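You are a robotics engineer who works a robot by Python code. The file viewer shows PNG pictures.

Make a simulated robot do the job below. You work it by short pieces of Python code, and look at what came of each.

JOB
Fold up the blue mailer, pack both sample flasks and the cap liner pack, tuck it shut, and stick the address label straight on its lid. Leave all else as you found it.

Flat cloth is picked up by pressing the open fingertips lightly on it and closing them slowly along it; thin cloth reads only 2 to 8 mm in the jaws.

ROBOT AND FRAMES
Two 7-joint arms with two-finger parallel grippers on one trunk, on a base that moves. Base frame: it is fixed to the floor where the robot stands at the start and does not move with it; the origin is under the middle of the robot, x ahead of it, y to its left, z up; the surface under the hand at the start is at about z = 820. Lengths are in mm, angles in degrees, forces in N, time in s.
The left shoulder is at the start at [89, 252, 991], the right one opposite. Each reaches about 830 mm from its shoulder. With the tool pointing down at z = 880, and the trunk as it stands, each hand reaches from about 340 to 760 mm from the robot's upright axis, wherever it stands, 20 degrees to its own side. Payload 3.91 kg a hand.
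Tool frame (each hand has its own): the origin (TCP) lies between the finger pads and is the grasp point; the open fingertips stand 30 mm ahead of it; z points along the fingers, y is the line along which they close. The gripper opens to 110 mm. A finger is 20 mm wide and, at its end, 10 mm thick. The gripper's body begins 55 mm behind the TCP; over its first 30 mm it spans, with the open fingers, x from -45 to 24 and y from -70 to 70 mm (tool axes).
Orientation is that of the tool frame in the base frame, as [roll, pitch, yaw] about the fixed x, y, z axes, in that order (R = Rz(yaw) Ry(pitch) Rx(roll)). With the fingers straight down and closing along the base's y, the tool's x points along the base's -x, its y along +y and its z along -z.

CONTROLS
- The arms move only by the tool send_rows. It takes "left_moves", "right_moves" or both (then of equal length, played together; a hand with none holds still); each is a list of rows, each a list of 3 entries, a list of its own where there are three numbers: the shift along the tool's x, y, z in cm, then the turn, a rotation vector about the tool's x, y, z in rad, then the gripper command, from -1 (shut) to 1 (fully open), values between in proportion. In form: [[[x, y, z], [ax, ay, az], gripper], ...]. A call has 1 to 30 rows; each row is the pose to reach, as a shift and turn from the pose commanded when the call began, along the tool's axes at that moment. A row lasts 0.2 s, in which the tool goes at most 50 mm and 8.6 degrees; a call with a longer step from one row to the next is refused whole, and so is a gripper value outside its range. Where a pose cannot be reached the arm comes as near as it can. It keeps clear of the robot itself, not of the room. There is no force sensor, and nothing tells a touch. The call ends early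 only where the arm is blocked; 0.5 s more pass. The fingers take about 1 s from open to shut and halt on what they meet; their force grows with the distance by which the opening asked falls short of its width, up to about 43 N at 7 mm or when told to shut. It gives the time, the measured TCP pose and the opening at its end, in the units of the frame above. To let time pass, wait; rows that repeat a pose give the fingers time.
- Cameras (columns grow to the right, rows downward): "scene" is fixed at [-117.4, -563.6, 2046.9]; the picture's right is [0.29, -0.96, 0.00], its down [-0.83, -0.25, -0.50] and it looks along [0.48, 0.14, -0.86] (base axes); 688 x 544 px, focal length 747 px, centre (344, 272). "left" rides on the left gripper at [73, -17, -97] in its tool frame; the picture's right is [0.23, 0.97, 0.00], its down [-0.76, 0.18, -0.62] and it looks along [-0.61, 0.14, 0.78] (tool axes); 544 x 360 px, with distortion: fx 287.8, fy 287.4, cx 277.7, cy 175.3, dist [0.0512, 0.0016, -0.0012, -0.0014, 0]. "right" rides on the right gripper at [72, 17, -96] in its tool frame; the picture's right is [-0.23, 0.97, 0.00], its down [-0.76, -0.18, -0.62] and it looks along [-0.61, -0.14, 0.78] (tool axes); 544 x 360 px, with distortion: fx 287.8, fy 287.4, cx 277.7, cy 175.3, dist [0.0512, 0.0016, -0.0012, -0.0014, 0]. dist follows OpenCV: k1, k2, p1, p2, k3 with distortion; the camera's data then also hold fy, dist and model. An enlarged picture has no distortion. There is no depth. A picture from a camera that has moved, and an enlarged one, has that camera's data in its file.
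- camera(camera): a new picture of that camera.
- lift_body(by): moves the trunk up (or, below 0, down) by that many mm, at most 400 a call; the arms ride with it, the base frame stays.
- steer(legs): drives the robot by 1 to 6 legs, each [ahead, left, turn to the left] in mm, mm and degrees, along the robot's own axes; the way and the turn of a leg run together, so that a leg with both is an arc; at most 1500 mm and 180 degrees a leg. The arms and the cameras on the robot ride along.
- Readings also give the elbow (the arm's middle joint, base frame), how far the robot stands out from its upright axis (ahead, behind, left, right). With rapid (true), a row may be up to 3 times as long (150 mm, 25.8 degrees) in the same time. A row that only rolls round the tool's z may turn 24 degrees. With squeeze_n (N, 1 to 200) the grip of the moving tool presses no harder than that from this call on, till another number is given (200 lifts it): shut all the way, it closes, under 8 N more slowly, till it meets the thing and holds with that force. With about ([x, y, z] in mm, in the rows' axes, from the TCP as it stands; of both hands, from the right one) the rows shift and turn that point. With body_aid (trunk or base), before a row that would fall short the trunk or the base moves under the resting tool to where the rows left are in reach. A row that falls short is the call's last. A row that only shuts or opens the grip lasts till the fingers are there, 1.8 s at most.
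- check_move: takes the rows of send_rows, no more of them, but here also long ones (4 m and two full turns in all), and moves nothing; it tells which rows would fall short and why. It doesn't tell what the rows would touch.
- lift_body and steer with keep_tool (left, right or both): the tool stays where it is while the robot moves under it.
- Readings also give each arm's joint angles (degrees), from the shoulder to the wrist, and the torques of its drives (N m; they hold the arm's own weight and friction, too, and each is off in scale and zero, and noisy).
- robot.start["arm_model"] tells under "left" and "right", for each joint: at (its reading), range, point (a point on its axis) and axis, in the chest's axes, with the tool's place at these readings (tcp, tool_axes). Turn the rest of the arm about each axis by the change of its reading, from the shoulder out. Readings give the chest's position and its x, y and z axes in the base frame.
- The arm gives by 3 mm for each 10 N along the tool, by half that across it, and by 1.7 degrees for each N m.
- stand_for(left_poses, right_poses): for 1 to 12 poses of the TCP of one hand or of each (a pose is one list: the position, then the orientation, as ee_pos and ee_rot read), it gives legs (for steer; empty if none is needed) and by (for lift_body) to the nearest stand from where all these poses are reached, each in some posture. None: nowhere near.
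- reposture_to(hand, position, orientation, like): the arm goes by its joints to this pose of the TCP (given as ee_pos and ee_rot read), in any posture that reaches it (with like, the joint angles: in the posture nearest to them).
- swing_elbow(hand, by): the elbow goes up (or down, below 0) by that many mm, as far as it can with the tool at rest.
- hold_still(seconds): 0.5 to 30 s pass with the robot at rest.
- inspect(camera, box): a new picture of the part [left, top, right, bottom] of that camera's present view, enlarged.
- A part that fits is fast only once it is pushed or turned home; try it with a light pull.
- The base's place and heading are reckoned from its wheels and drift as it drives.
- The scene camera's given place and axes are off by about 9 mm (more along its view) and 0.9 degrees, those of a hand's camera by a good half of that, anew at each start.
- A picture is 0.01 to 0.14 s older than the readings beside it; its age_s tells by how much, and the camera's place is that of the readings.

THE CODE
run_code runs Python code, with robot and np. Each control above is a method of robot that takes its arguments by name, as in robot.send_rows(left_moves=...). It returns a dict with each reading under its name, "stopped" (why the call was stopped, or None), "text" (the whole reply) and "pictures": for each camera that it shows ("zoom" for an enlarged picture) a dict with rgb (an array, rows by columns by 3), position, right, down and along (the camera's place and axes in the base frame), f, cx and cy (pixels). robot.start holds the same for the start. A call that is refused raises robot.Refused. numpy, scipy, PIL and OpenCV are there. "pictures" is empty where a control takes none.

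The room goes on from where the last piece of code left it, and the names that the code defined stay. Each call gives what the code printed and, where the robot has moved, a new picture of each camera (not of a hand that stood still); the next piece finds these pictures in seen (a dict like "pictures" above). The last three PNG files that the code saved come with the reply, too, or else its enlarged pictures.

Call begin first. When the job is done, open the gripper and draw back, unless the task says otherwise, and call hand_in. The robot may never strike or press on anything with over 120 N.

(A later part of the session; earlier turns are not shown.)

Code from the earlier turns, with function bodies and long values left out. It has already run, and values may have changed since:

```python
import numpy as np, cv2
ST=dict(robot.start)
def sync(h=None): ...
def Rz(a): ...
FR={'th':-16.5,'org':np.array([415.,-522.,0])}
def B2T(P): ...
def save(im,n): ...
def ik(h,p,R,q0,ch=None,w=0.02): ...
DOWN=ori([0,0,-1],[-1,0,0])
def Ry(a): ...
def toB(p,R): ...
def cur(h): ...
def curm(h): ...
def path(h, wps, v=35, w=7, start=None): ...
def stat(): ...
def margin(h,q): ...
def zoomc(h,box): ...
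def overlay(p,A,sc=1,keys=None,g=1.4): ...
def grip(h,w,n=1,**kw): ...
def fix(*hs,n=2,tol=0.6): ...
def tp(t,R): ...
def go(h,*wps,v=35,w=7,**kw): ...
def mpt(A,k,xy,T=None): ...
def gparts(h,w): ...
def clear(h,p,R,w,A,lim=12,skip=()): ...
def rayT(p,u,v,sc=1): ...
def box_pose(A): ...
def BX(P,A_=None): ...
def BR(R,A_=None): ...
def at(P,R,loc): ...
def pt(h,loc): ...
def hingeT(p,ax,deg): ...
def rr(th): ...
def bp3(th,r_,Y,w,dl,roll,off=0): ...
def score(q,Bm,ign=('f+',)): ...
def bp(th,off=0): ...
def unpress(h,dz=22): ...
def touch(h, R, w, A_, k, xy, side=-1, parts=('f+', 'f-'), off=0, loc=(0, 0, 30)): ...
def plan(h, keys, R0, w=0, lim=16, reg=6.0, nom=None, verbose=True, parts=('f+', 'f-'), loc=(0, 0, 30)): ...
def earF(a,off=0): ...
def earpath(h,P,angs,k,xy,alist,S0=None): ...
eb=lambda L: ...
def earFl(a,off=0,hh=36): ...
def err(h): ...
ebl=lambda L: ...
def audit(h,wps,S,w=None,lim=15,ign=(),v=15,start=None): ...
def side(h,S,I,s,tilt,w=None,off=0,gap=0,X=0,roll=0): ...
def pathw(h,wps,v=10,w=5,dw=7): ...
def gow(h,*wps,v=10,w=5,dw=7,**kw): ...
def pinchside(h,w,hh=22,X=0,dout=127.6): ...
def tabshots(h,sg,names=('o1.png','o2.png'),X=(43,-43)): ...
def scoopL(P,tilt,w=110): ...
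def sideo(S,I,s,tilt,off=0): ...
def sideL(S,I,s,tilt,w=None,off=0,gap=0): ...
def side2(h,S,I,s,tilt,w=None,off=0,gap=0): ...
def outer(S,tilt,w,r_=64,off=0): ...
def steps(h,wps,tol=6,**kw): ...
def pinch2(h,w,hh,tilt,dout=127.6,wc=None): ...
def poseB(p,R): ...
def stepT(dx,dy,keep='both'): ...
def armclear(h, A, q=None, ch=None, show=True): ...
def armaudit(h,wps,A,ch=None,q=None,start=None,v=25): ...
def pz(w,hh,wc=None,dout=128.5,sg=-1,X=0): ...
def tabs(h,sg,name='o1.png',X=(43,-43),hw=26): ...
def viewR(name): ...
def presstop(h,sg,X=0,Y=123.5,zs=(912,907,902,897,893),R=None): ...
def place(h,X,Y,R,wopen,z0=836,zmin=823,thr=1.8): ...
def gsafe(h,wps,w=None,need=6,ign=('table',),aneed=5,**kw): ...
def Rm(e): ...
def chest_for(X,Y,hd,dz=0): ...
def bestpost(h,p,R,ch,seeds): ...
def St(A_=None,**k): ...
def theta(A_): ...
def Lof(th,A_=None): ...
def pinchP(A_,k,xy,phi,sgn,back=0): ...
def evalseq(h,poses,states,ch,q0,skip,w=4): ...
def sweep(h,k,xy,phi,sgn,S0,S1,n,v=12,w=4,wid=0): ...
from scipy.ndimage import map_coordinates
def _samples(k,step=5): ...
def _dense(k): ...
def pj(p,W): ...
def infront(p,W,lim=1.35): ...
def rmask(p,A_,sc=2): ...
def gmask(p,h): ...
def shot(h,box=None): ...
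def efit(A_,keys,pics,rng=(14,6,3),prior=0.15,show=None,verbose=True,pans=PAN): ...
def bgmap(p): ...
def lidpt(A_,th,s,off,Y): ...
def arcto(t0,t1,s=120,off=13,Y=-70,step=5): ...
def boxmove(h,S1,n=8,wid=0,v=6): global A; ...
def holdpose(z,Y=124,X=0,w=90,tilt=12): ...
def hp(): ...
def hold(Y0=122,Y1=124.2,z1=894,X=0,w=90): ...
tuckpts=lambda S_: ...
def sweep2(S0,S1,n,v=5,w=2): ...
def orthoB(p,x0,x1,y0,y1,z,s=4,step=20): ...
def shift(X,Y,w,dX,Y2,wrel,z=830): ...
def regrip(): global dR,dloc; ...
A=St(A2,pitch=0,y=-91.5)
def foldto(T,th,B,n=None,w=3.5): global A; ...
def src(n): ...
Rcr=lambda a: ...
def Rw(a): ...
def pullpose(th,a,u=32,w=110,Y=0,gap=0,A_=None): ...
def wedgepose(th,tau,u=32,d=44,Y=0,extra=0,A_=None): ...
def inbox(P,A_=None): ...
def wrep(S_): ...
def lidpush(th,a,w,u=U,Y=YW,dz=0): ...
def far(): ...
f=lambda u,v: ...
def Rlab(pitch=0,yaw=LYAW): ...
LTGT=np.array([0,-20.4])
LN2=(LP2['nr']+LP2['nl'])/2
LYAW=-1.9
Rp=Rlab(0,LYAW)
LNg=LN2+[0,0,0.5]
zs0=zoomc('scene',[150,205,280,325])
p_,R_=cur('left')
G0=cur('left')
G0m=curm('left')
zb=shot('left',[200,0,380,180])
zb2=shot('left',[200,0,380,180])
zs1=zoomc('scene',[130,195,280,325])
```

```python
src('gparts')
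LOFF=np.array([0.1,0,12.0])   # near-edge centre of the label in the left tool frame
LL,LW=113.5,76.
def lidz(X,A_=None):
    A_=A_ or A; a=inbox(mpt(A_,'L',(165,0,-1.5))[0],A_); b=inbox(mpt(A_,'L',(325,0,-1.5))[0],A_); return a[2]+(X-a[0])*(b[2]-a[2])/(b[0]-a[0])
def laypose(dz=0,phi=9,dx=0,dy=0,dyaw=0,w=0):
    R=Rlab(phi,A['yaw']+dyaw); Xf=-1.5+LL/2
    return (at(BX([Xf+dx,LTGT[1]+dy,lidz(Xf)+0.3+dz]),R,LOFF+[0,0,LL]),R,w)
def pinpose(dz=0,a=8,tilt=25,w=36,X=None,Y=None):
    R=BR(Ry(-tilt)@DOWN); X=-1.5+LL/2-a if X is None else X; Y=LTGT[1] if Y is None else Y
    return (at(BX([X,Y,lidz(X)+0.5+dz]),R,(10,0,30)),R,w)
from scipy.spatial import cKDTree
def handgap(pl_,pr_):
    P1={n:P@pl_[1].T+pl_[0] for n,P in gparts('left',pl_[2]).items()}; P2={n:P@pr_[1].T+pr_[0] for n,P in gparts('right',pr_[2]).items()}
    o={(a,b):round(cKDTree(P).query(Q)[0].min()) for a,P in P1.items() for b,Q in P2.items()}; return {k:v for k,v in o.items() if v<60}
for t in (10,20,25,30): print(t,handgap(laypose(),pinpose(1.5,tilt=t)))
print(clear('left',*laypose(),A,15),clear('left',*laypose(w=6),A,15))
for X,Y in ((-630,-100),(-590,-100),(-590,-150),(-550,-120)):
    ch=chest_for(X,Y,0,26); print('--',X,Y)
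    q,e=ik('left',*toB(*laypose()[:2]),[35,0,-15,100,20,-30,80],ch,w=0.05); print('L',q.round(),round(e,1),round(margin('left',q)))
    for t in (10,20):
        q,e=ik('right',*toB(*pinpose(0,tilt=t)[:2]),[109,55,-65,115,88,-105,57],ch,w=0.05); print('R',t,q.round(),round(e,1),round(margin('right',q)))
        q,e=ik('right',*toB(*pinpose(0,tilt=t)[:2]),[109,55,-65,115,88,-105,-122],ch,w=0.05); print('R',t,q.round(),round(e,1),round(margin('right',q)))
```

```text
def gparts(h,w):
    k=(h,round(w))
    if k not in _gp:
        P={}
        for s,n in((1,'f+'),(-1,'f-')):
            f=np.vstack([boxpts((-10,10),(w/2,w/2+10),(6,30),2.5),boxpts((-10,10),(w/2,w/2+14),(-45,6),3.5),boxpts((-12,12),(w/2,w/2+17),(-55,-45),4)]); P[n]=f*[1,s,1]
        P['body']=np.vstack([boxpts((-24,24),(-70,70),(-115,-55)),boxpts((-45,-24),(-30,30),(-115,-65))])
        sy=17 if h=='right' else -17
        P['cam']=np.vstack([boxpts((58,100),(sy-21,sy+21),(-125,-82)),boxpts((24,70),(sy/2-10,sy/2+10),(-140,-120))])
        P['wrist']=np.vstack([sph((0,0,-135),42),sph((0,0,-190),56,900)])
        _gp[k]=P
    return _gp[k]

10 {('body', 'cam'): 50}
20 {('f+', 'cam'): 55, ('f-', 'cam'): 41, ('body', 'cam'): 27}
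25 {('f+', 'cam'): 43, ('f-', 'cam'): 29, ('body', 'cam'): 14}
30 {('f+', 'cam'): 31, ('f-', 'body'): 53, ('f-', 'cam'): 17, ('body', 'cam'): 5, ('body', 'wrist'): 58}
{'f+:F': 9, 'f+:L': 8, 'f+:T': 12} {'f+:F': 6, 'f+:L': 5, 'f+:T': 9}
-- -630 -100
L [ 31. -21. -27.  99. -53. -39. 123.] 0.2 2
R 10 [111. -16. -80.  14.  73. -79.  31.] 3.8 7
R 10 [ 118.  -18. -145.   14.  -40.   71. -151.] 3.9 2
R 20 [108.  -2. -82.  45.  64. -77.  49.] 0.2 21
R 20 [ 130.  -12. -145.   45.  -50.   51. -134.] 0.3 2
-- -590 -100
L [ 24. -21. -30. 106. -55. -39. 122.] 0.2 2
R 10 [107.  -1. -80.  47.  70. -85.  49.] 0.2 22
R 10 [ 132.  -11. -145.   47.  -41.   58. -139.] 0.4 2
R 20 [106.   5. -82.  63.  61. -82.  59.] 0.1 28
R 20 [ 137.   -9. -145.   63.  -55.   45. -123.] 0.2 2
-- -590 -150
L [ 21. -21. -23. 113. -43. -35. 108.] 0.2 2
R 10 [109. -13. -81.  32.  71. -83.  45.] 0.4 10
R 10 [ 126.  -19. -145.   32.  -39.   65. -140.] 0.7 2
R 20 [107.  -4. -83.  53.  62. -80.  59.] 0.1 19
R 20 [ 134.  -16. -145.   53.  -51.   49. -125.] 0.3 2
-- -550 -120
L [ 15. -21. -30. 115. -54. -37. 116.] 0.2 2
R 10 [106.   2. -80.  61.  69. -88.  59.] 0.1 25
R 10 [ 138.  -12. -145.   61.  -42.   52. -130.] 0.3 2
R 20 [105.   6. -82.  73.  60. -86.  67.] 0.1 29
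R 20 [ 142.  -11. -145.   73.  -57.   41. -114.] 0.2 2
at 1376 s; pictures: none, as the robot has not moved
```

```python
go('left',(np.array([-200,370,1000.]),Rlab(5,LYAW),0),v=15)
r=stepT(5,-236,keep=None); stat()
gsafe('left',[(np.array([-200,-20,1000.]),Rlab(7,-1),0)],w=0,v=15); stat()
```

```text
step 5 -236 t 2.9 None axis [-747.1 -123. ] -18.0 []
left tcp [-198.8  137.6 1000.6] tip [-168.9  136.3  997.9] err [0. 0. 0.] aerr [0. 0. 0.] w 0.4 q [ 29.5  31.2 -14.6 128.  -10.7 -47.5 130.1]
right tcp [-285.7 -408.1 1091.4] tip [-280.3 -407.9 1061.9] err [0. 0. 0.] aerr [0. 0. 0.] w 84.6 q [ 109.3   55.   -64.7  115.1   88.2 -105.   -32.6]
{} ({}, 'e0', 'm16', array([ 38.,   8., -33., 123., -32., -61., 127.]), array([-580.,  155.,  852.]))
left tcp [-197.1  -19.7 1000.1] tip [-167.3  -20.1  996.5] err [2.9 0.3 0.1] aerr [ 0.3 -0.1  0.2] w 0.4 q [ 37.6   7.  -32.  122.1 -32.7 -60.1 126.3]
right tcp [-285.5 -407.6 1091.5] tip [-280.1 -407.4 1062. ] err [0.2 0.5 0.1] aerr [0. 0. 0.] w 84.6 q [ 109.4   55.   -64.7  115.1   88.2 -105.1  -32.6]
at 1384 s; pictures: scene, right, left
```

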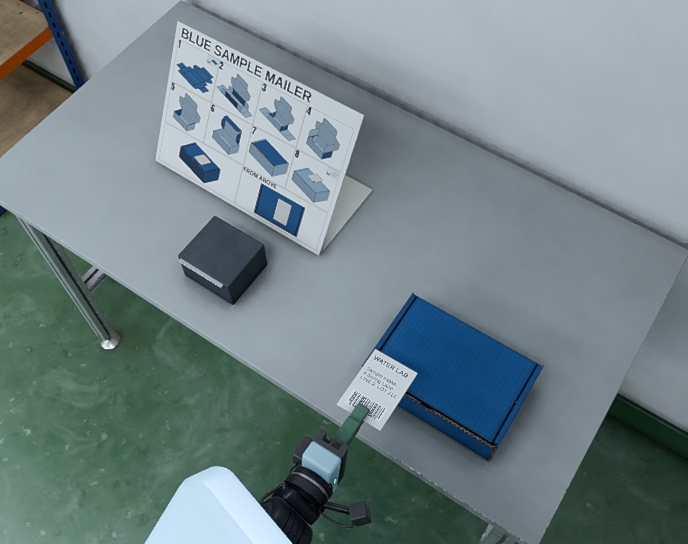

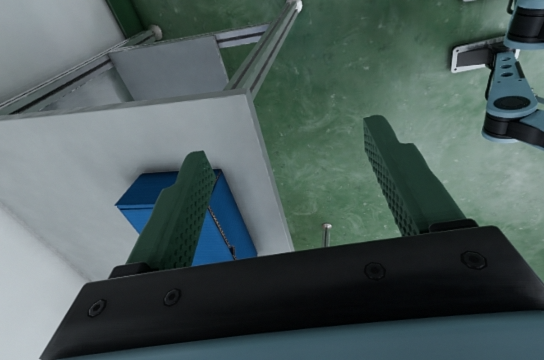

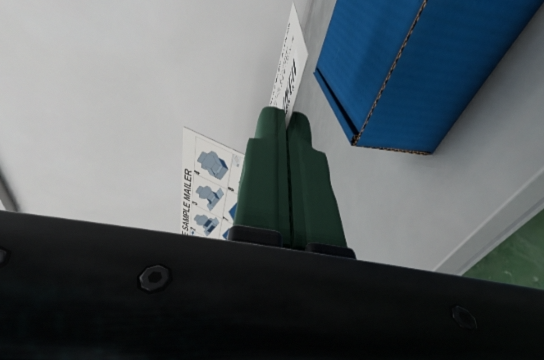

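```python
go('left',(np.array([-205,-20,1010.]),Rlab(7,-1),0),v=10)
r=stepT(150,0,keep=None); stat()
Rv=BR(Ry(-5)@DOWN)
wps=[(np.array([-30,-300,1100.]),Rz(40)@Ry(-10)@DOWN,60),(np.array([20,-230,1090.]),Rz(20)@Ry(-5)@DOWN,110)]
print(audit('right',wps,A,w=110,lim=80),armaudit('right',wps,A))
print([handgap((*cur('left'),0),(B2T(p_),Rz(FR['th']).T@R_,110)) for p_,R_,g_ in path('right',wps,25,8)])
```

```text
step 150 0 t 1.2 None axis [-594.  -124.8] -17.8 []
left tcp [ -43.2  -23.5 1008.4] tip [ -13.4  -23.9 1004.5] err [0. 0. 0.] aerr [0. 0. 0.] w 0.4 q [ 37.9   6.5 -31.9 123.8 -31.9 -62.1 124.9]
right tcp [-125.3 -409.6 1087.9] tip [-120.2 -409.4 1058.3] err [0. 0. 0.] aerr [0. 0. 0.] w 84.6 q [ 109.4   54.9  -64.7  115.    88.3 -105.1  -32.7]
{} ({}, 'e0', 'm14', array([129.,  15., -96.,  65., 102., -90.,  28.]), array([-220., -446., 1250.]))
[{}, {}, {}, {}, {}, {}, {}, {}, {}, {}, {}]
at 1386 s; pictures: scene, right, left
```

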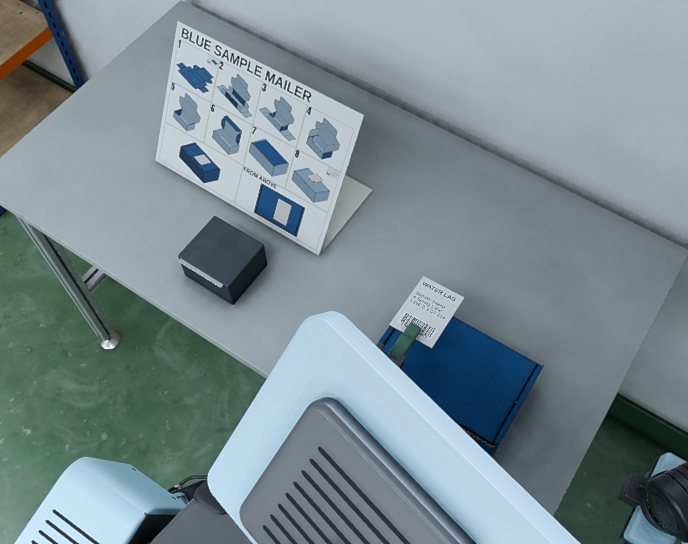

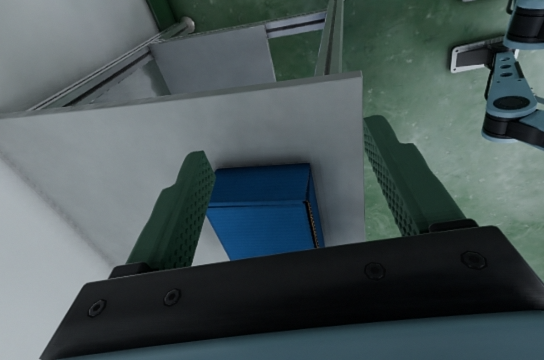

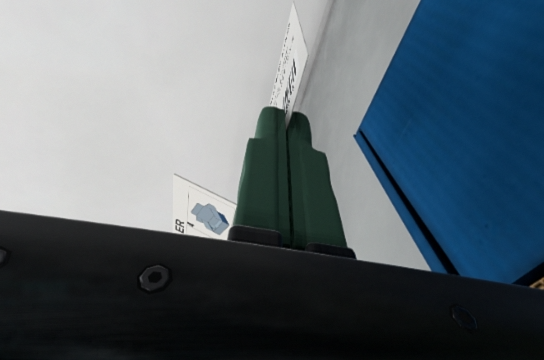

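```python
pr0=shot('right'); pl=shot('left')
go('right',(np.array([-70,-320,1090.]),Rz(50)@Ry(-5)@DOWN,110),(np.array([-50,-240,1080.]),Rz(30)@DOWN,110),v=25,w=6); stat()
p=shot('right')
A5=efit(A,['x','y','yaw'],[p,pl,pr0],rng=(20,10,5,3),prior=0.05,show=('r.png','l.png'))
```

```text
left tcp [ -48.1  -22.7 1009.1] tip [ -18.4  -23.  1005.4] err [-4.9  0.8  0.7] aerr [-0.  -0.4  0.1] w 0.4 q [ 37.6   6.5 -32.  123.7 -32.  -61.8 125.1]
right tcp [ -55.9 -239.  1083.9] tip [ -55.7 -239.  1053.9] err [-5.9  1.   3.9] aerr [ 0.  -0.4 -0.1] w 109.6 q [ 118.9   22.4  -79.9   84.    93.4 -102.4   31.1]
{'x': 5.2, 'y': -94.5, 'yaw': -1.6} theta -1.6 n {'bot': 34, 'F': 80, 'B': 69, 'L': 76, 'T': 46, 'Sl': 38, 'Sr': 81, 'Ml': 37, 'Mr': 1} med 0.50 p90 1.29
at 1389 s; pictures: scene, right, left, r.png, l.png
```

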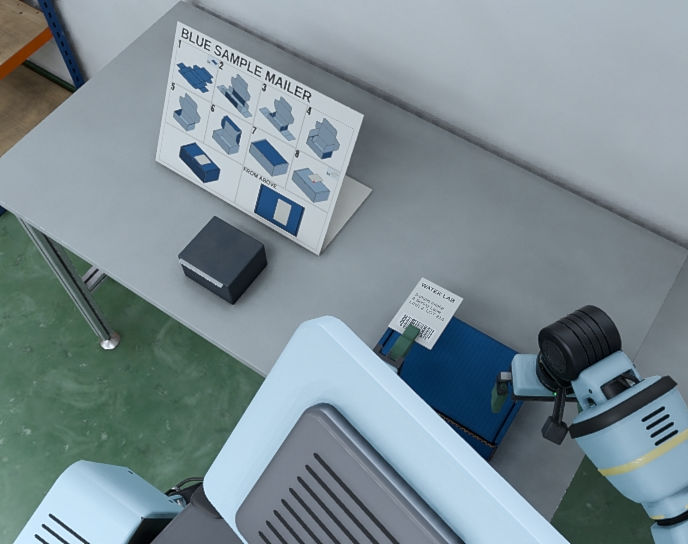

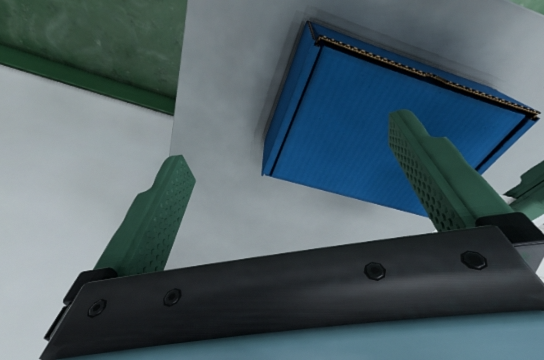

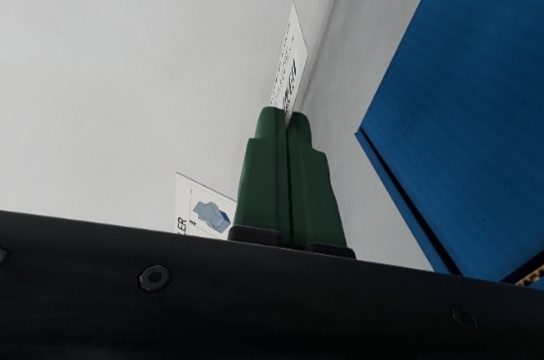

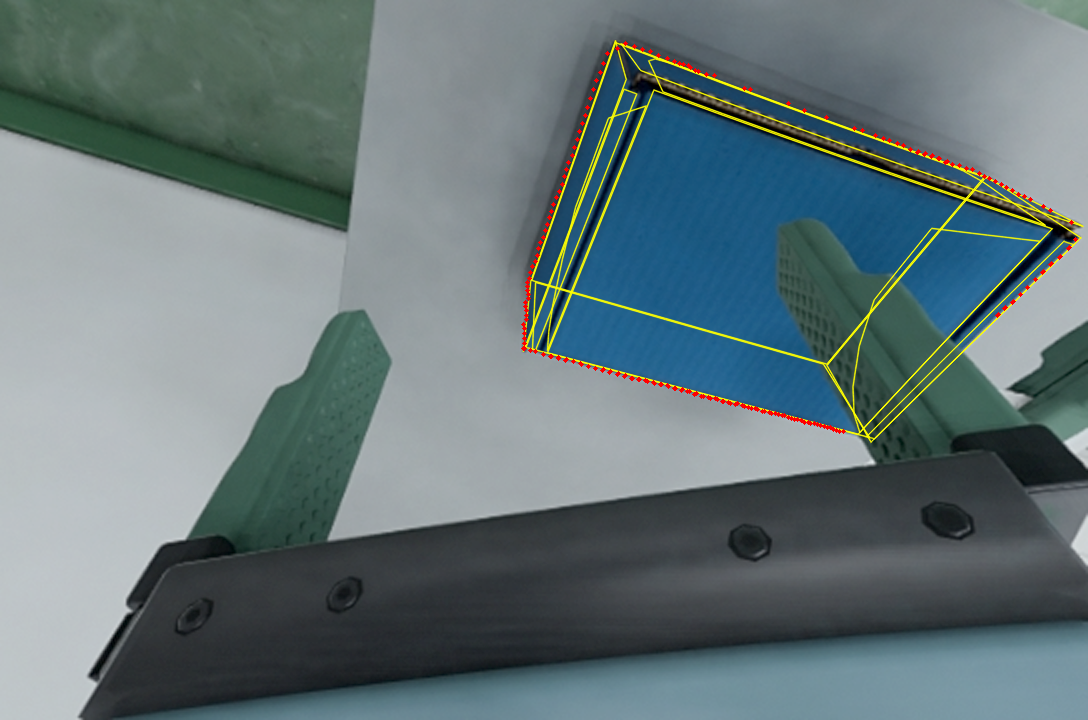

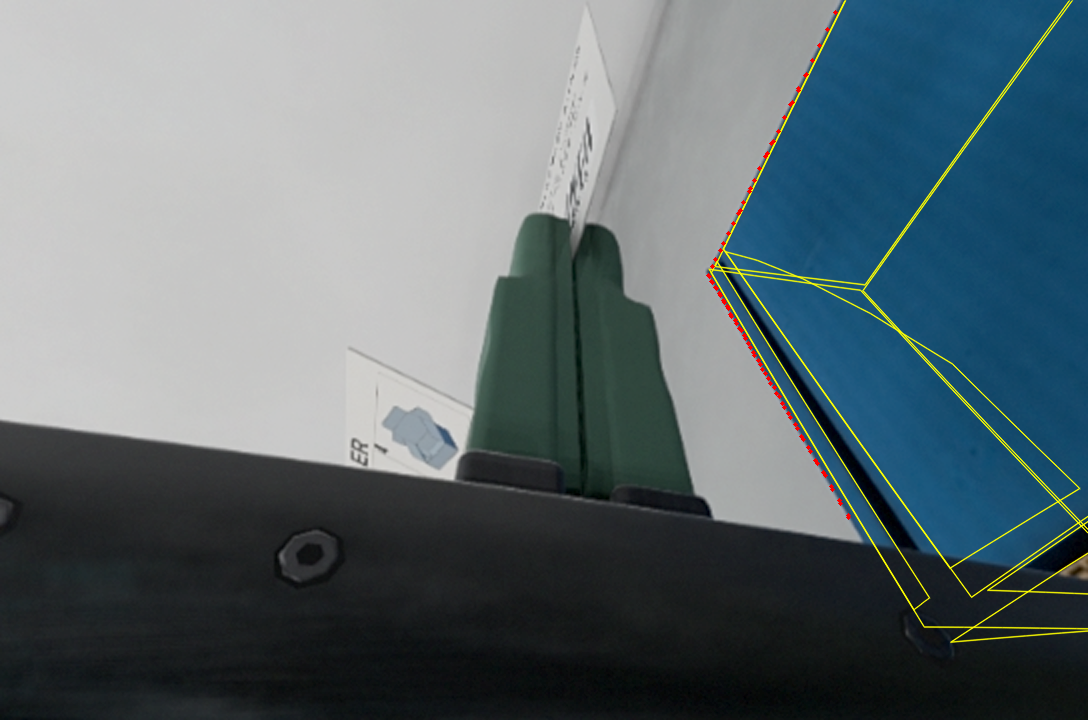

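```python
sync(); A.update(A5)
lp=laypose(dz=15)
wl=[(cur('left')[0]+[-10,-30,-25],Rlab(8,-1.6),0),(lp[0]+[0,0,20],lp[1],0),lp]
print([handgap((B2T(p_),Rz(FR['th']).T@R_,0),(*cur('right'),110)) for p_,R_,g_ in path('left',wl,25,8)])
gsafe('left',wl,w=0,v=10); fix('left'); stat()
wr=[(np.array([-10,-170,1075.]),Rz(10)@DOWN,110),(np.array([0,-125,1070.]),BR(DOWN),110)]
print([handgap((*cur('left'),0),(B2T(p_),Rz(FR['th']).T@R_,110)) for p_,R_,g_ in path('right',wr,25,8)])
print(armaudit('right',wr,A))
```

```text
[{}, {('cam', 'f+'): 58}, {('cam', 'f+'): 53}, {('cam', 'f+'): 55}, {('body', 'f+'): 53}, {}]
{'f+:F': 24, 'f+:L': 23} ({}, 'e0', 'm21', array([ 37.,   2., -45., 111., -47., -61., 140.]), array([-432.,  111.,  849.]))
left tcp [ -63.2 -112.   941.3] tip [ -33.6 -112.9  936.6] err [ 0.8  0.9 -0.8] aerr [-0.1  0.  -0.1] w 0.4 q [ 33.1  -2.5 -40.7 111.3 -48.4 -56.4 134.7]
right tcp [ -55.5 -239.2 1083.8] tip [ -55.3 -239.2 1053.8] err [ 0.4 -0.2 -0.1] aerr [ 0.  -0.1 -0. ] w 109.6 q [ 119.3   22.5  -79.7   84.    93.4 -102.6   31.1]
[{('body', 'f+'): 52}, {('body', 'f+'): 54}, {}, {}, {}, {}]
({}, 'e0', 'm17', array([127.,  -2., -97.,  50., 105., -92.,  52.]), array([-216., -344., 1239.]))
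at 1393 s; pictures: scene, left
```

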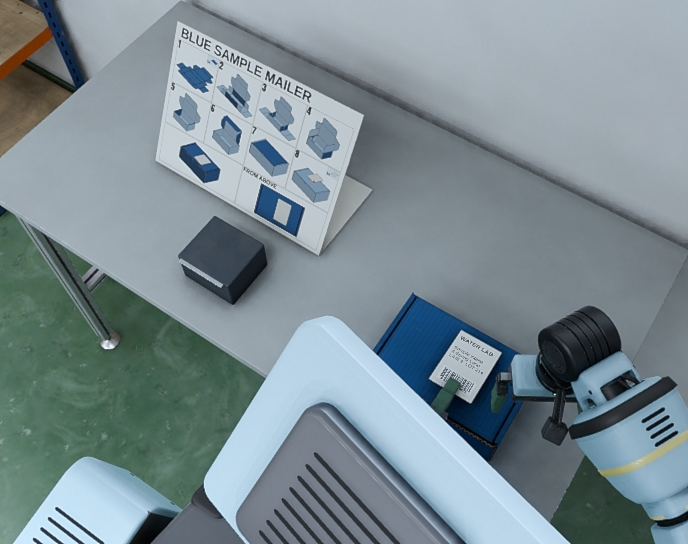

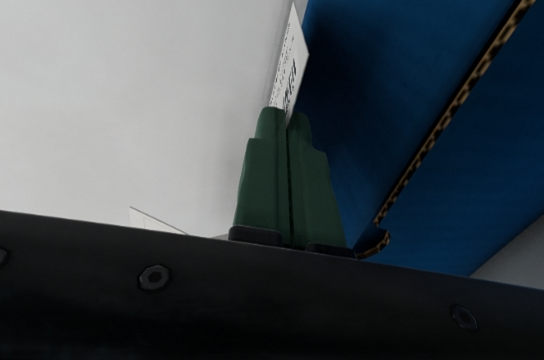

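```python
zs1=zoomc('scene',[385,280,555,460]); save(cv2.resize(zs1['rgb'],None,fx=1.6,fy=1.6,interpolation=cv2.INTER_CUBIC),'zs.png')
wr=[(np.array([-20,-170,1075.]),Rz(10)@DOWN,110),(np.array([-20,-120,1070.]),BR(Ry(3)@DOWN),110)]
print([handgap((*cur('left'),0),(B2T(p_),Rz(FR['th']).T@R_,110)) for p_,R_,g_ in path('right',wr,25,8)])
go('right',*wr,v=15); stat()
p=shot('right'); save(overlay(p,A,2,keys=('L','F','Ml','Mr')),'r.png')
```

```text
[{('body', 'f+'): 51}, {('body', 'f+'): 50}, {('body', 'f+'): 59}, {}, {}, {}, {}]
left tcp [ -63.1 -111.8  941.2] tip [ -33.5 -112.7  936.5] err [ 0.9  1.  -0.9] aerr [-0.1  0.  -0.1] w 0.4 q [ 33.1  -2.5 -40.6 111.2 -48.4 -56.4 134.8]
right tcp [ -19.9 -122.7 1069. ] tip [ -21.5 -122.6 1039. ] err [ 0.1 -2.7 -1. ] aerr [ 0.1  0.1 -0. ] w 109.6 q [ 119.4   -1.3  -81.6   53.9   92.3 -101.6   56.4]
at 1396 s; pictures: scene, right, zs.png, r.png
```

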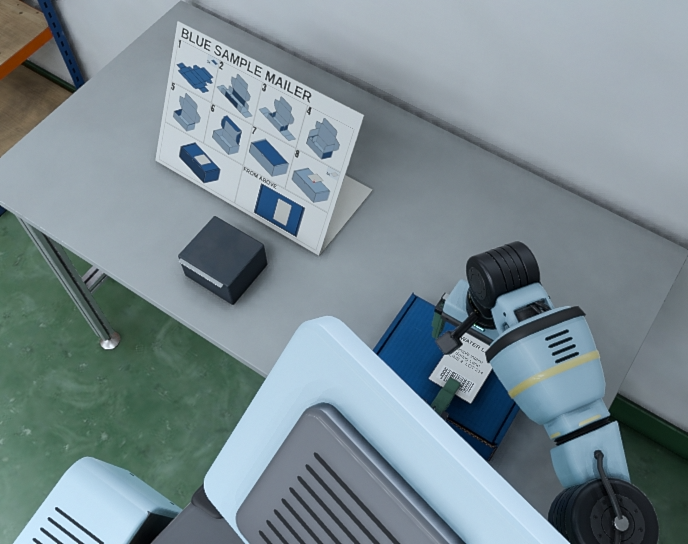

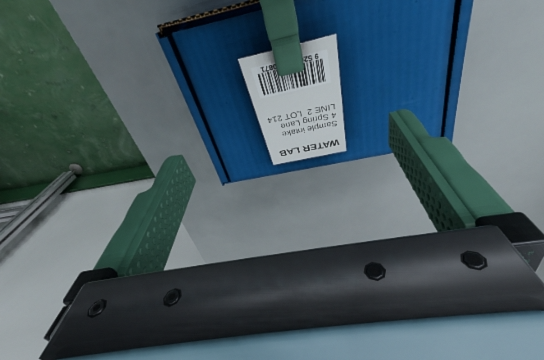

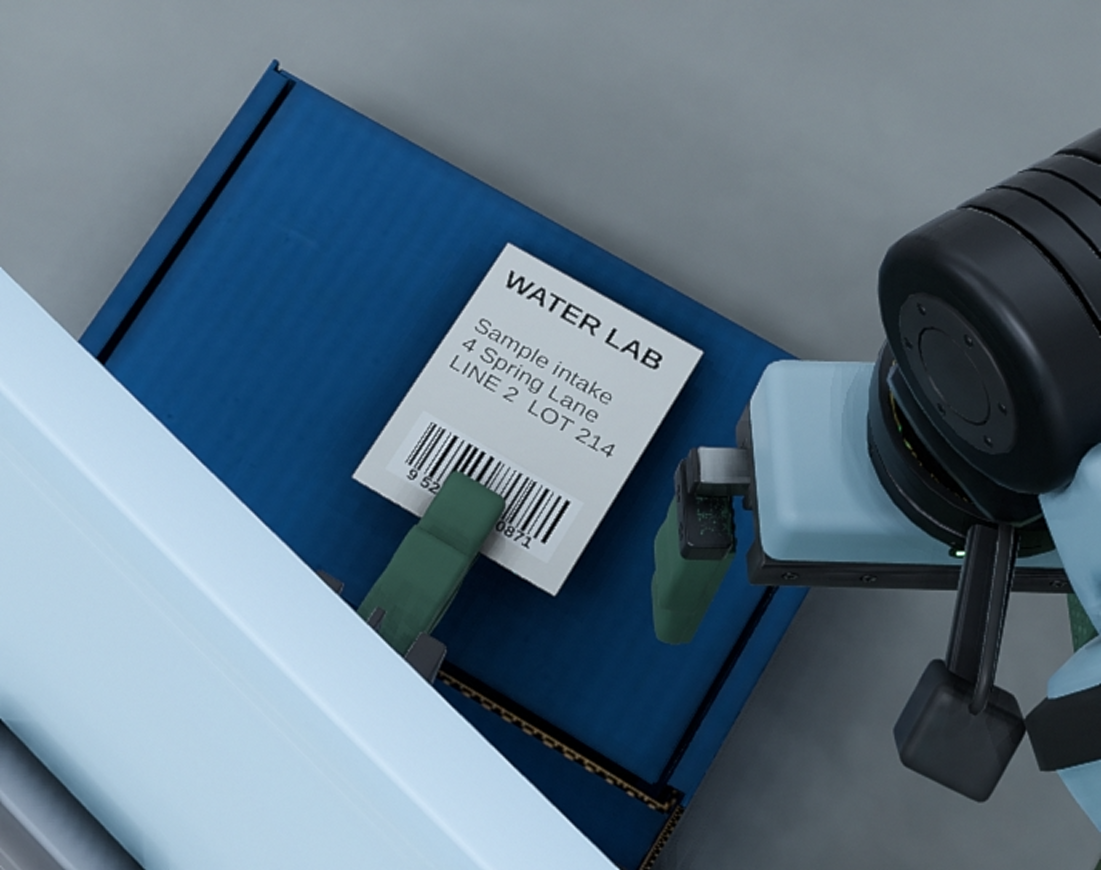

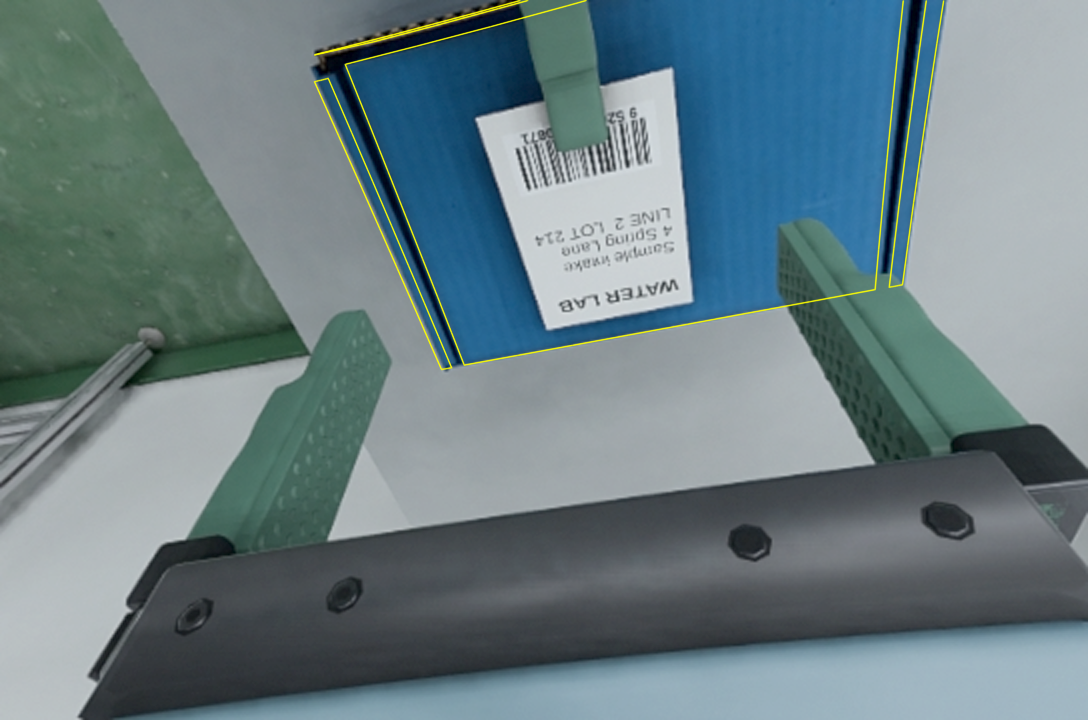

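```python
go('left',laypose(dz=4.5),v=3); fix('left'); stat()
def labcorners(p,seedpt):
    g=p['rgb'].astype(np.float32); m=((g[...,0]>0.75*g[...,2])&(g[...,0]>0.85*g[...,1])&(g.mean(2)>110)).astype(np.uint8)
    n,lab=cv2.connectedComponents(m); 
    m=cv2.morphologyEx(m,cv2.MORPH_CLOSE,np.ones((3,3),np.uint8)); n,lab=cv2.connectedComponents(m)
    u,v=np.round(pj(p,np.array([seedpt]))[0]).astype(int); w=lab[max(v-6,0):v+7,max(u-6,0):u+7]; k=np.bincount(w[w>0]).argmax()
    c=max(cv2.findContours((lab==k).astype(np.uint8),cv2.RETR_EXTERNAL,cv2.CHAIN_APPROX_NONE)[0],key=len); h=cv2.convexHull(c)
    for eps in np.arange(2,30,1.):
        q=cv2.approxPolyDP(h,eps,True)
        if len(q)==4: break
    q=q[:,0].astype(float); r=g[...,0]; lines=[]; cen=q.mean(0)
    for i in range(4):
        a,b=q[i],q[(i+1)%4]; t=(b-a)/np.linalg.norm(b-a); nn=np.array([t[1],-t[0]]); nn*=np.sign(nn@(a-cen)); P=[]
        for s in np.linspace(.06,.94,50):
            o=a+(b-a)*s; ss=np.arange(-4,4.01,.25); v_=map_coordinates(r,[o[1]+ss*nn[1],o[0]+ss*nn[0]],order=1)
            if v_[0]>120 and v_[-1]<70:
                th=(v_[0]+v_[-1])/2; j=np.where(v_<th)[0][0]; P.append(o+nn*(ss[j-1]+.25*(v_[j-1]-th)/(v_[j-1]-v_[j])))
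        P=np.array(P,np.float32); vx,vy,x0,y0=cv2.fitLine(P,cv2.DIST_HUBER,0,.01,.01).ravel(); lines.append(np.cross([x0,y0,1],[x0+vx,y0+vy,1]))
    C=np.array([np.cross(lines[i-1],lines[i]) for i in range(4)]); return C[:,:2]/C[:,2:]
def hitplane(p,uv,P0,n):
    o,d=rayT(p,*uv); return o+d*((P0-o)@n)/(d@n)
def lidedges(p,show=None):
    # dark gaps at the lid's sides and the back edge, in box coordinates
    g=p['rgb'].astype(np.float32); out={}
    for nm,sg in(('left',1),('right',-1)):
        P=[]
        for X in np.arange(-65,66,5.):
            ys=np.arange(106,126,.2)*sg; W=np.array([BX([X,y,lidz(X)]) for y in ys]); uv=pj(p,W)
            if (uv<2).any() or (uv[:,0]>g.shape[1]-3).any() or (uv[:,1]>g.shape[0]-3).any(): continue
            v=map_coordinates(g[...,2],[uv[:,1],uv[:,0]],order=1); r=map_coordinates(g[...,1],[uv[:,1],uv[:,0]],order=1)
            if v[0]<r[0]*1.15 or v.min()>0.5*v[0]: continue
            th=(v[0]+v.min())/2; j=np.where(v<th)[0][0]; P.append((X,ys[j]))
        P=np.array(P)
        if len(P)>5: c=np.polyfit(P[:,0],P[:,1],1); out[nm]=(round(c[1],1),round(np.degrees(np.arctan(c[0])),2),len(P))
    P=[]
    for Y in np.arange(-105,106,5.):
        xs=np.arange(70,92,.2); uv=pj(p,np.array([BX([x,Y,lidz(78)-0.5]) for x in xs]))
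        if (uv<2).any() or (uv[:,0]>g.shape[1]-3).any() or (uv[:,1]>g.shape[0]-3).any(): continue
        v=map_coordinates(g[...,0],[uv[:,1],uv[:,0]],order=1); b=map_coordinates(g[...,2],[uv[:,1],uv[:,0]],order=1); gg=map_coordinates(g[...,1],[uv[:,1],uv[:,0]],order=1)
        if v[0]>0.5*b[0] or v[-1]<0.85*gg[-1] or v[-1]<70: continue
        th=(v[0]+v[-1])/2; j=np.where(v>th)[0][0]; P.append((Y,xs[j]))
    P=np.array(P)
    if len(P)>5: c=np.polyfit(P[:,0],P[:,1],1); out['back']=(round(c[1],1),round(-np.degrees(np.arctan(c[0])),2),len(P))
    return out
def labrep(p,P0,n,seed):
    C=labcorners(p,seed); W=np.array([inbox(hitplane(p,c,P0,n)) for c in C]); o=np.argsort(W[:,0]); nr,nl=sorted(W[o[:2]],key=lambda x:x[1]); fr,fl=sorted(W[o[2:]],key=lambda x:x[1])
    print('nr',nr,'nl',nl,'fr',fr,'fl',fl); d=fr+fl-nr-nl; e=fl+nl-fr-nr
    print('far mid',((fr+fl)/2).round(1),'centre',W.mean(0).round(1),'size %.1f %.1f'%(np.linalg.norm(d)/2,np.linalg.norm(e)/2),'yaw long %.2f short %.2f'%(np.degrees(np.arctan2(d[1],d[0])),-np.degrees(np.arctan2(e[0],e[1]))))
    print(lidedges(p))
zr=shot('right',[150,0,480,200]); save(cv2.resize(zr['rgb'],None,fx=2,fy=2,interpolation=cv2.INTER_CUBIC),'zr.png')
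labrep(zr,pt('left',(0,-0.2,30)),curm('left')[1][:,1],pt('left',(28,0,65)))
print([inbox(pt('left',LOFF+[x,0,z])) for x,z in((38,0),(-38,0),(38,LL),(-38,LL))])
zl=shot('left',[230,0,410,120]); save(cv2.resize(zl['rgb'],None,fx=2,fy=2,interpolation=cv2.INTER_CUBIC),'zl.png')
```

```text
left tcp [ -63.3 -113.9  931.4] tip [ -33.6 -114.7  926.7] err [ 0.7 -1.  -0.2] aerr [-0.   0.  -0.1] w 0.4 q [ 32.4  -2.7 -40.5 109.6 -49.8 -54.9 136.3]
right tcp [ -19.9 -122.7 1068.8] tip [ -21.5 -122.6 1038.8] err [ 0.1 -2.7 -1.2] aerr [ 0.1  0.1 -0. ] w 109.6 q [ 119.4   -1.3  -81.6   53.9   92.3 -101.6   56.4]
nr [-55.5 -60.1 929.6] nl [-56.   15.9 929.7] fr [ 56.2 -59.3 911.9] fl [ 55.9  16.6 912. ]
far mid [ 56.  -21.3 912. ] centre [  0.2 -21.7 920.8] size 113.2 76.0 yaw long 0.38 short 0.30
{'left': (np.float64(114.7), np.float64(-0.09), 25), 'right': (np.float64(-112.9), np.float64(-0.08), 27), 'back': (np.float64(77.9), np.float64(-0.06), 35)}
[array([-56.2, -59.4, 929.5]), array([-56. ,  16.6, 929.5]), array([ 55.9, -59.6, 911.8]), array([ 56.1,  16.4, 911.8])]
at 1398 s; pictures: scene, left, zr.png, zl.png
```

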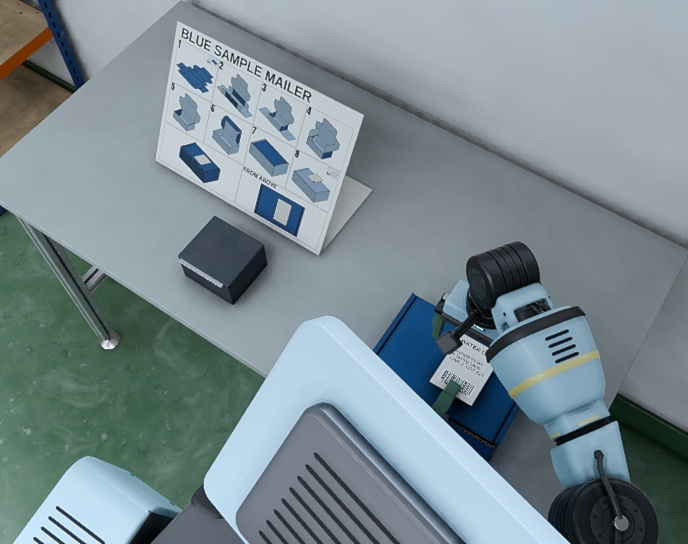

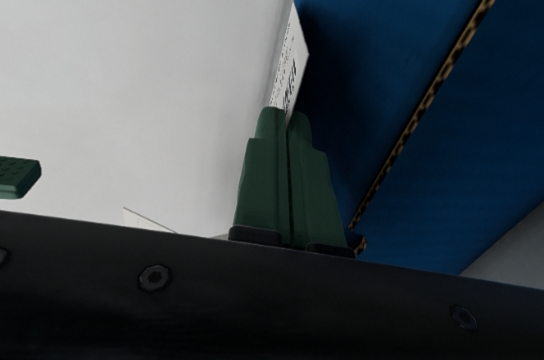

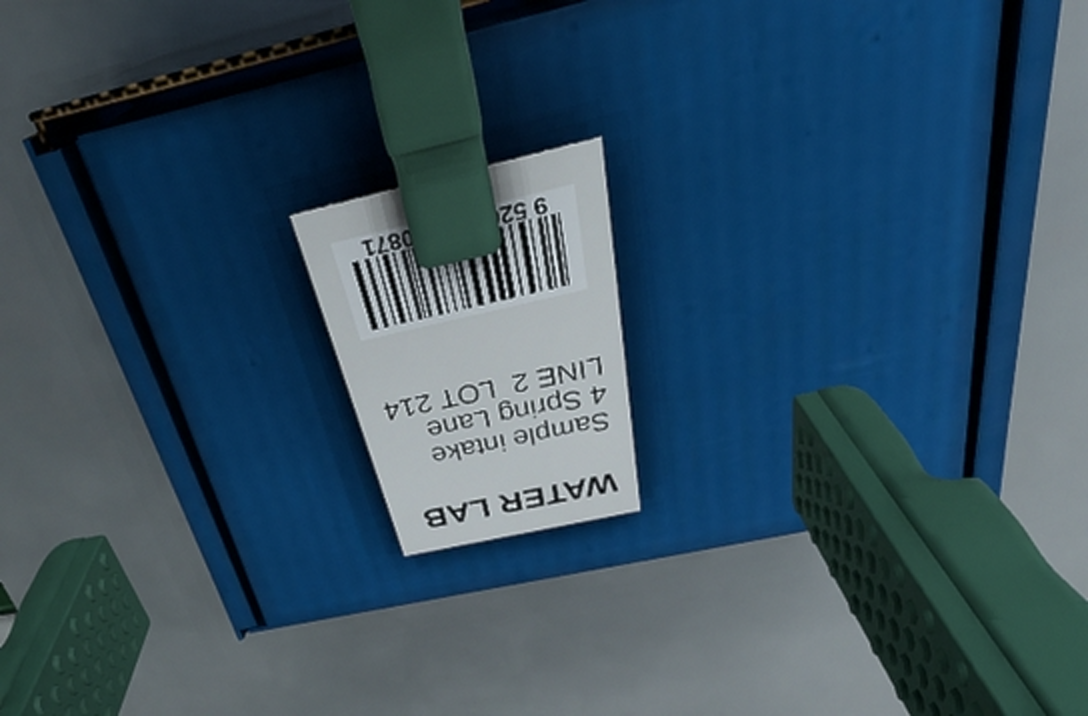

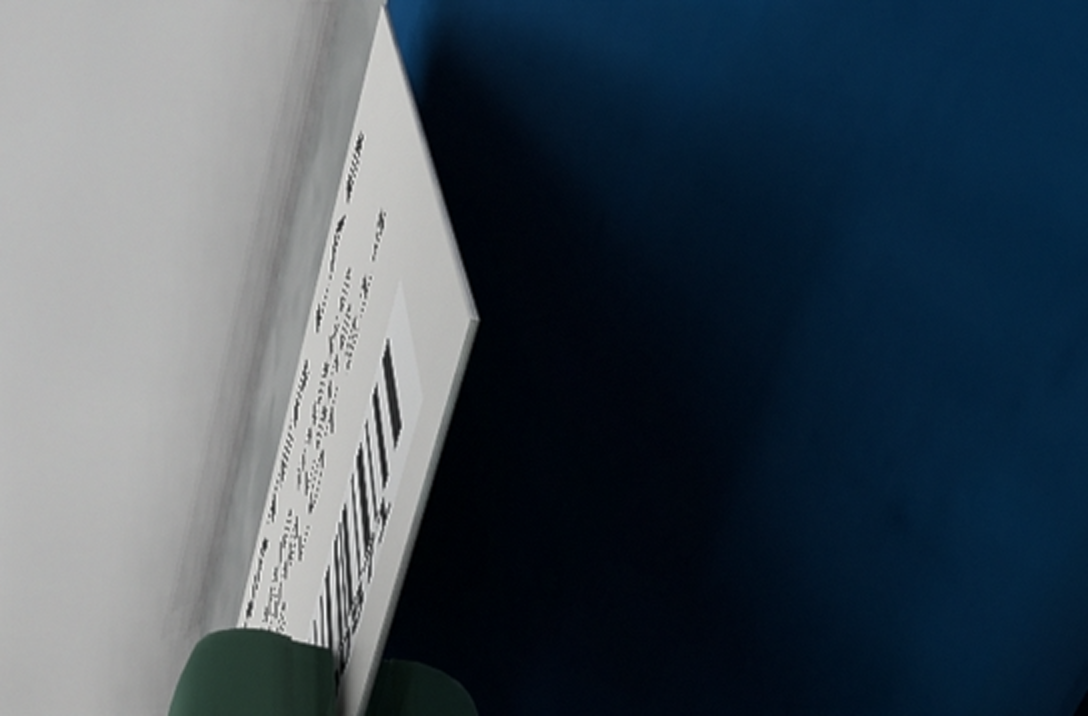

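```python
LAY=dict(dx=-1.8,dy=0.8,dyaw=-0.4)
go('left',laypose(dz=4.5,**LAY),v=2); fix('left')
zr=shot('right',[150,0,480,200]); labrep(zr,pt('left',(0,-0.2,30)),curm('left')[1][:,1],pt('left',(28,0,65)))
PIN=dict(tilt=15,w=36,X=45,Y=-19.5)
wr=[pinpose(100,**PIN),pinpose(22,**PIN)]
print([handgap((*cur('left'),0),(B2T(p_),Rz(FR['th']).T@R_,36)) for p_,R_,g_ in path('right',wr,25,8)])
grip('right',36,n=2,squeeze_n=200)
gsafe('right',wr,w=36,v=12); fix('right'); stat()
p=shot('right'); save(overlay(p,A,2,keys=('L',)),'r.png')
```

```text
nr [-58.  -57.6 930.1] nl [-58.4  18.6 930.2] fr [ 53.9 -56.9 912.3] fl [ 53.6  19.1 912.4]
far mid [ 53.8 -18.9 912.4] centre [ -2.2 -19.2 921.2] size 113.4 76.1 yaw long 0.31 short 0.26
{'left': (np.float64(114.6), np.float64(-0.03), 25), 'right': (np.float64(-113.0), np.float64(-0.07), 27), 'back': (np.float64(77.8), np.float64(-0.03), 35)}
[{}, {}, {}, {}, {}, {}, {('body', 'cam'): 49}, {('body', 'cam'): 43}]
{'f+:L': 22, 'f-:L': 22} ({}, 'e0', 'm19', array([114.,  -3., -95.,  50.,  81., -77.,  56.]), array([-210., -337., 1165.]))
left tcp [ -65.2 -111.1  931.9] tip [ -35.6 -112.   927.2] err [0.5 0.  0.3] aerr [0.  0.  0.2] w 0.4 q [ 31.9  -2.3 -40.4 110.2 -49.7 -54.8 136.2]
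right tcp [  53.  -116.2  961.7] tip [  60.8 -116.5  932.7] err [ 1.4 -0.9  0.8] aerr [-0.2 -0.1  0. ] w 35.7 q [111.4  -3.7 -91.   49.2  76.5 -79.1  54.7]
at 1405 s; pictures: scene, right, left, r.png
```

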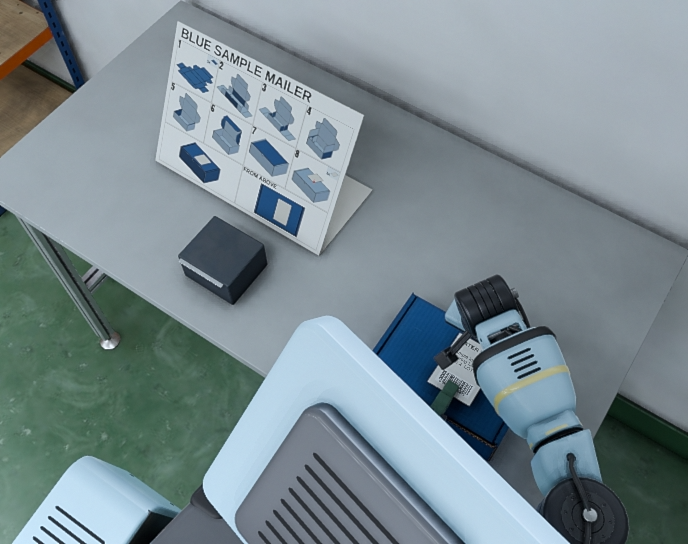

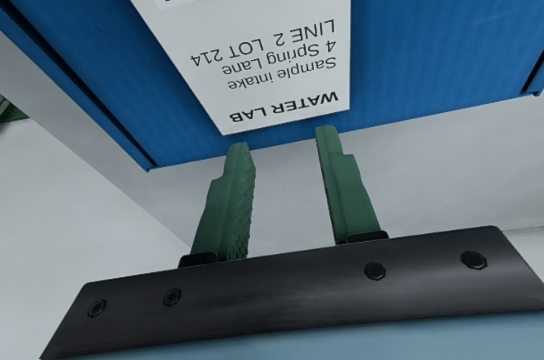

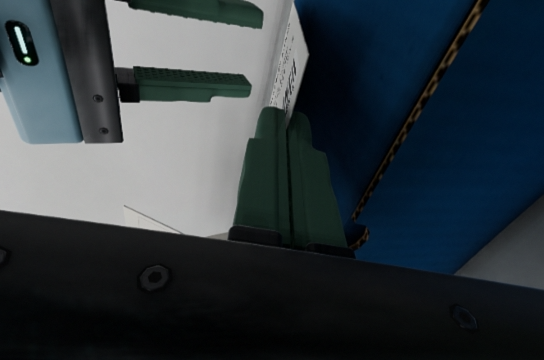

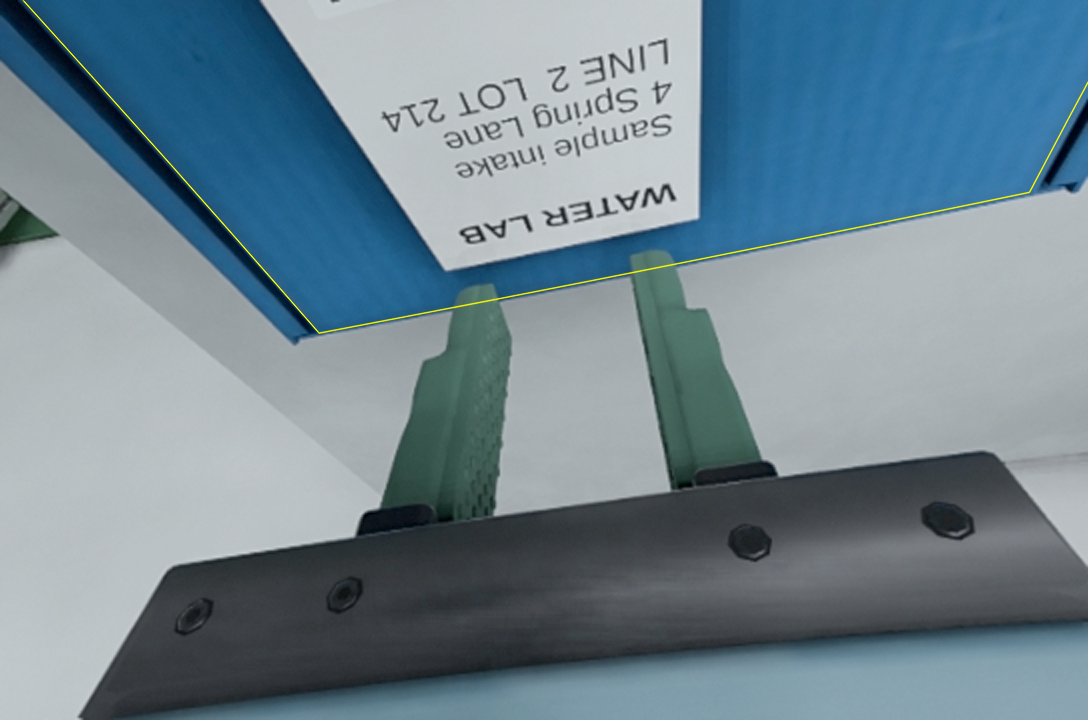

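```python
print(lidz(54),lidz(45))
def fe(): return inbox(pt('left',LOFF+[0,0,LL]))
def pe(): return inbox(pt('right',(10,0,30)))
LAY['dyaw']=-0.6
for dz in (2,0,-1):
    go('left',laypose(dz=dz,**LAY),v=1.5); print(dz,fe(),err('left').round(1),np.round(ST['left_joint torques'],2))
    if fe()[2]<lidz(54)+0.6: break
go('right',pinpose(8,**PIN),v=4); fix('right'); print(pe())
zr=shot('right',[180,40,400,186]); save(cv2.resize(zr['rgb'],None,fx=2,fy=2,interpolation=cv2.INTER_CUBIC),'zr.png')
zl=shot('left',[220,0,380,110]); save(cv2.resize(zl['rgb'],None,fx=2,fy=2,interpolation=cv2.INTER_CUBIC),'zl.png')
```

```text
907.1289999999999 906.8815
2 [ 54.5 -18.5 910.2] [1.1 0.8 0.7] [ 9.1 -5.5  1.3  8.4 -1.   0.6  0.1]
0 [ 53.7 -19.3 907.2] [ 0.3  0.1 -0.3] [ 8.5 -4.5  1.1  8.5 -1.1  0.6  0.1]
[ 44.2 -19.7 915.9]
at 1409 s; pictures: scene, right, left, zr.png, zl.png
```

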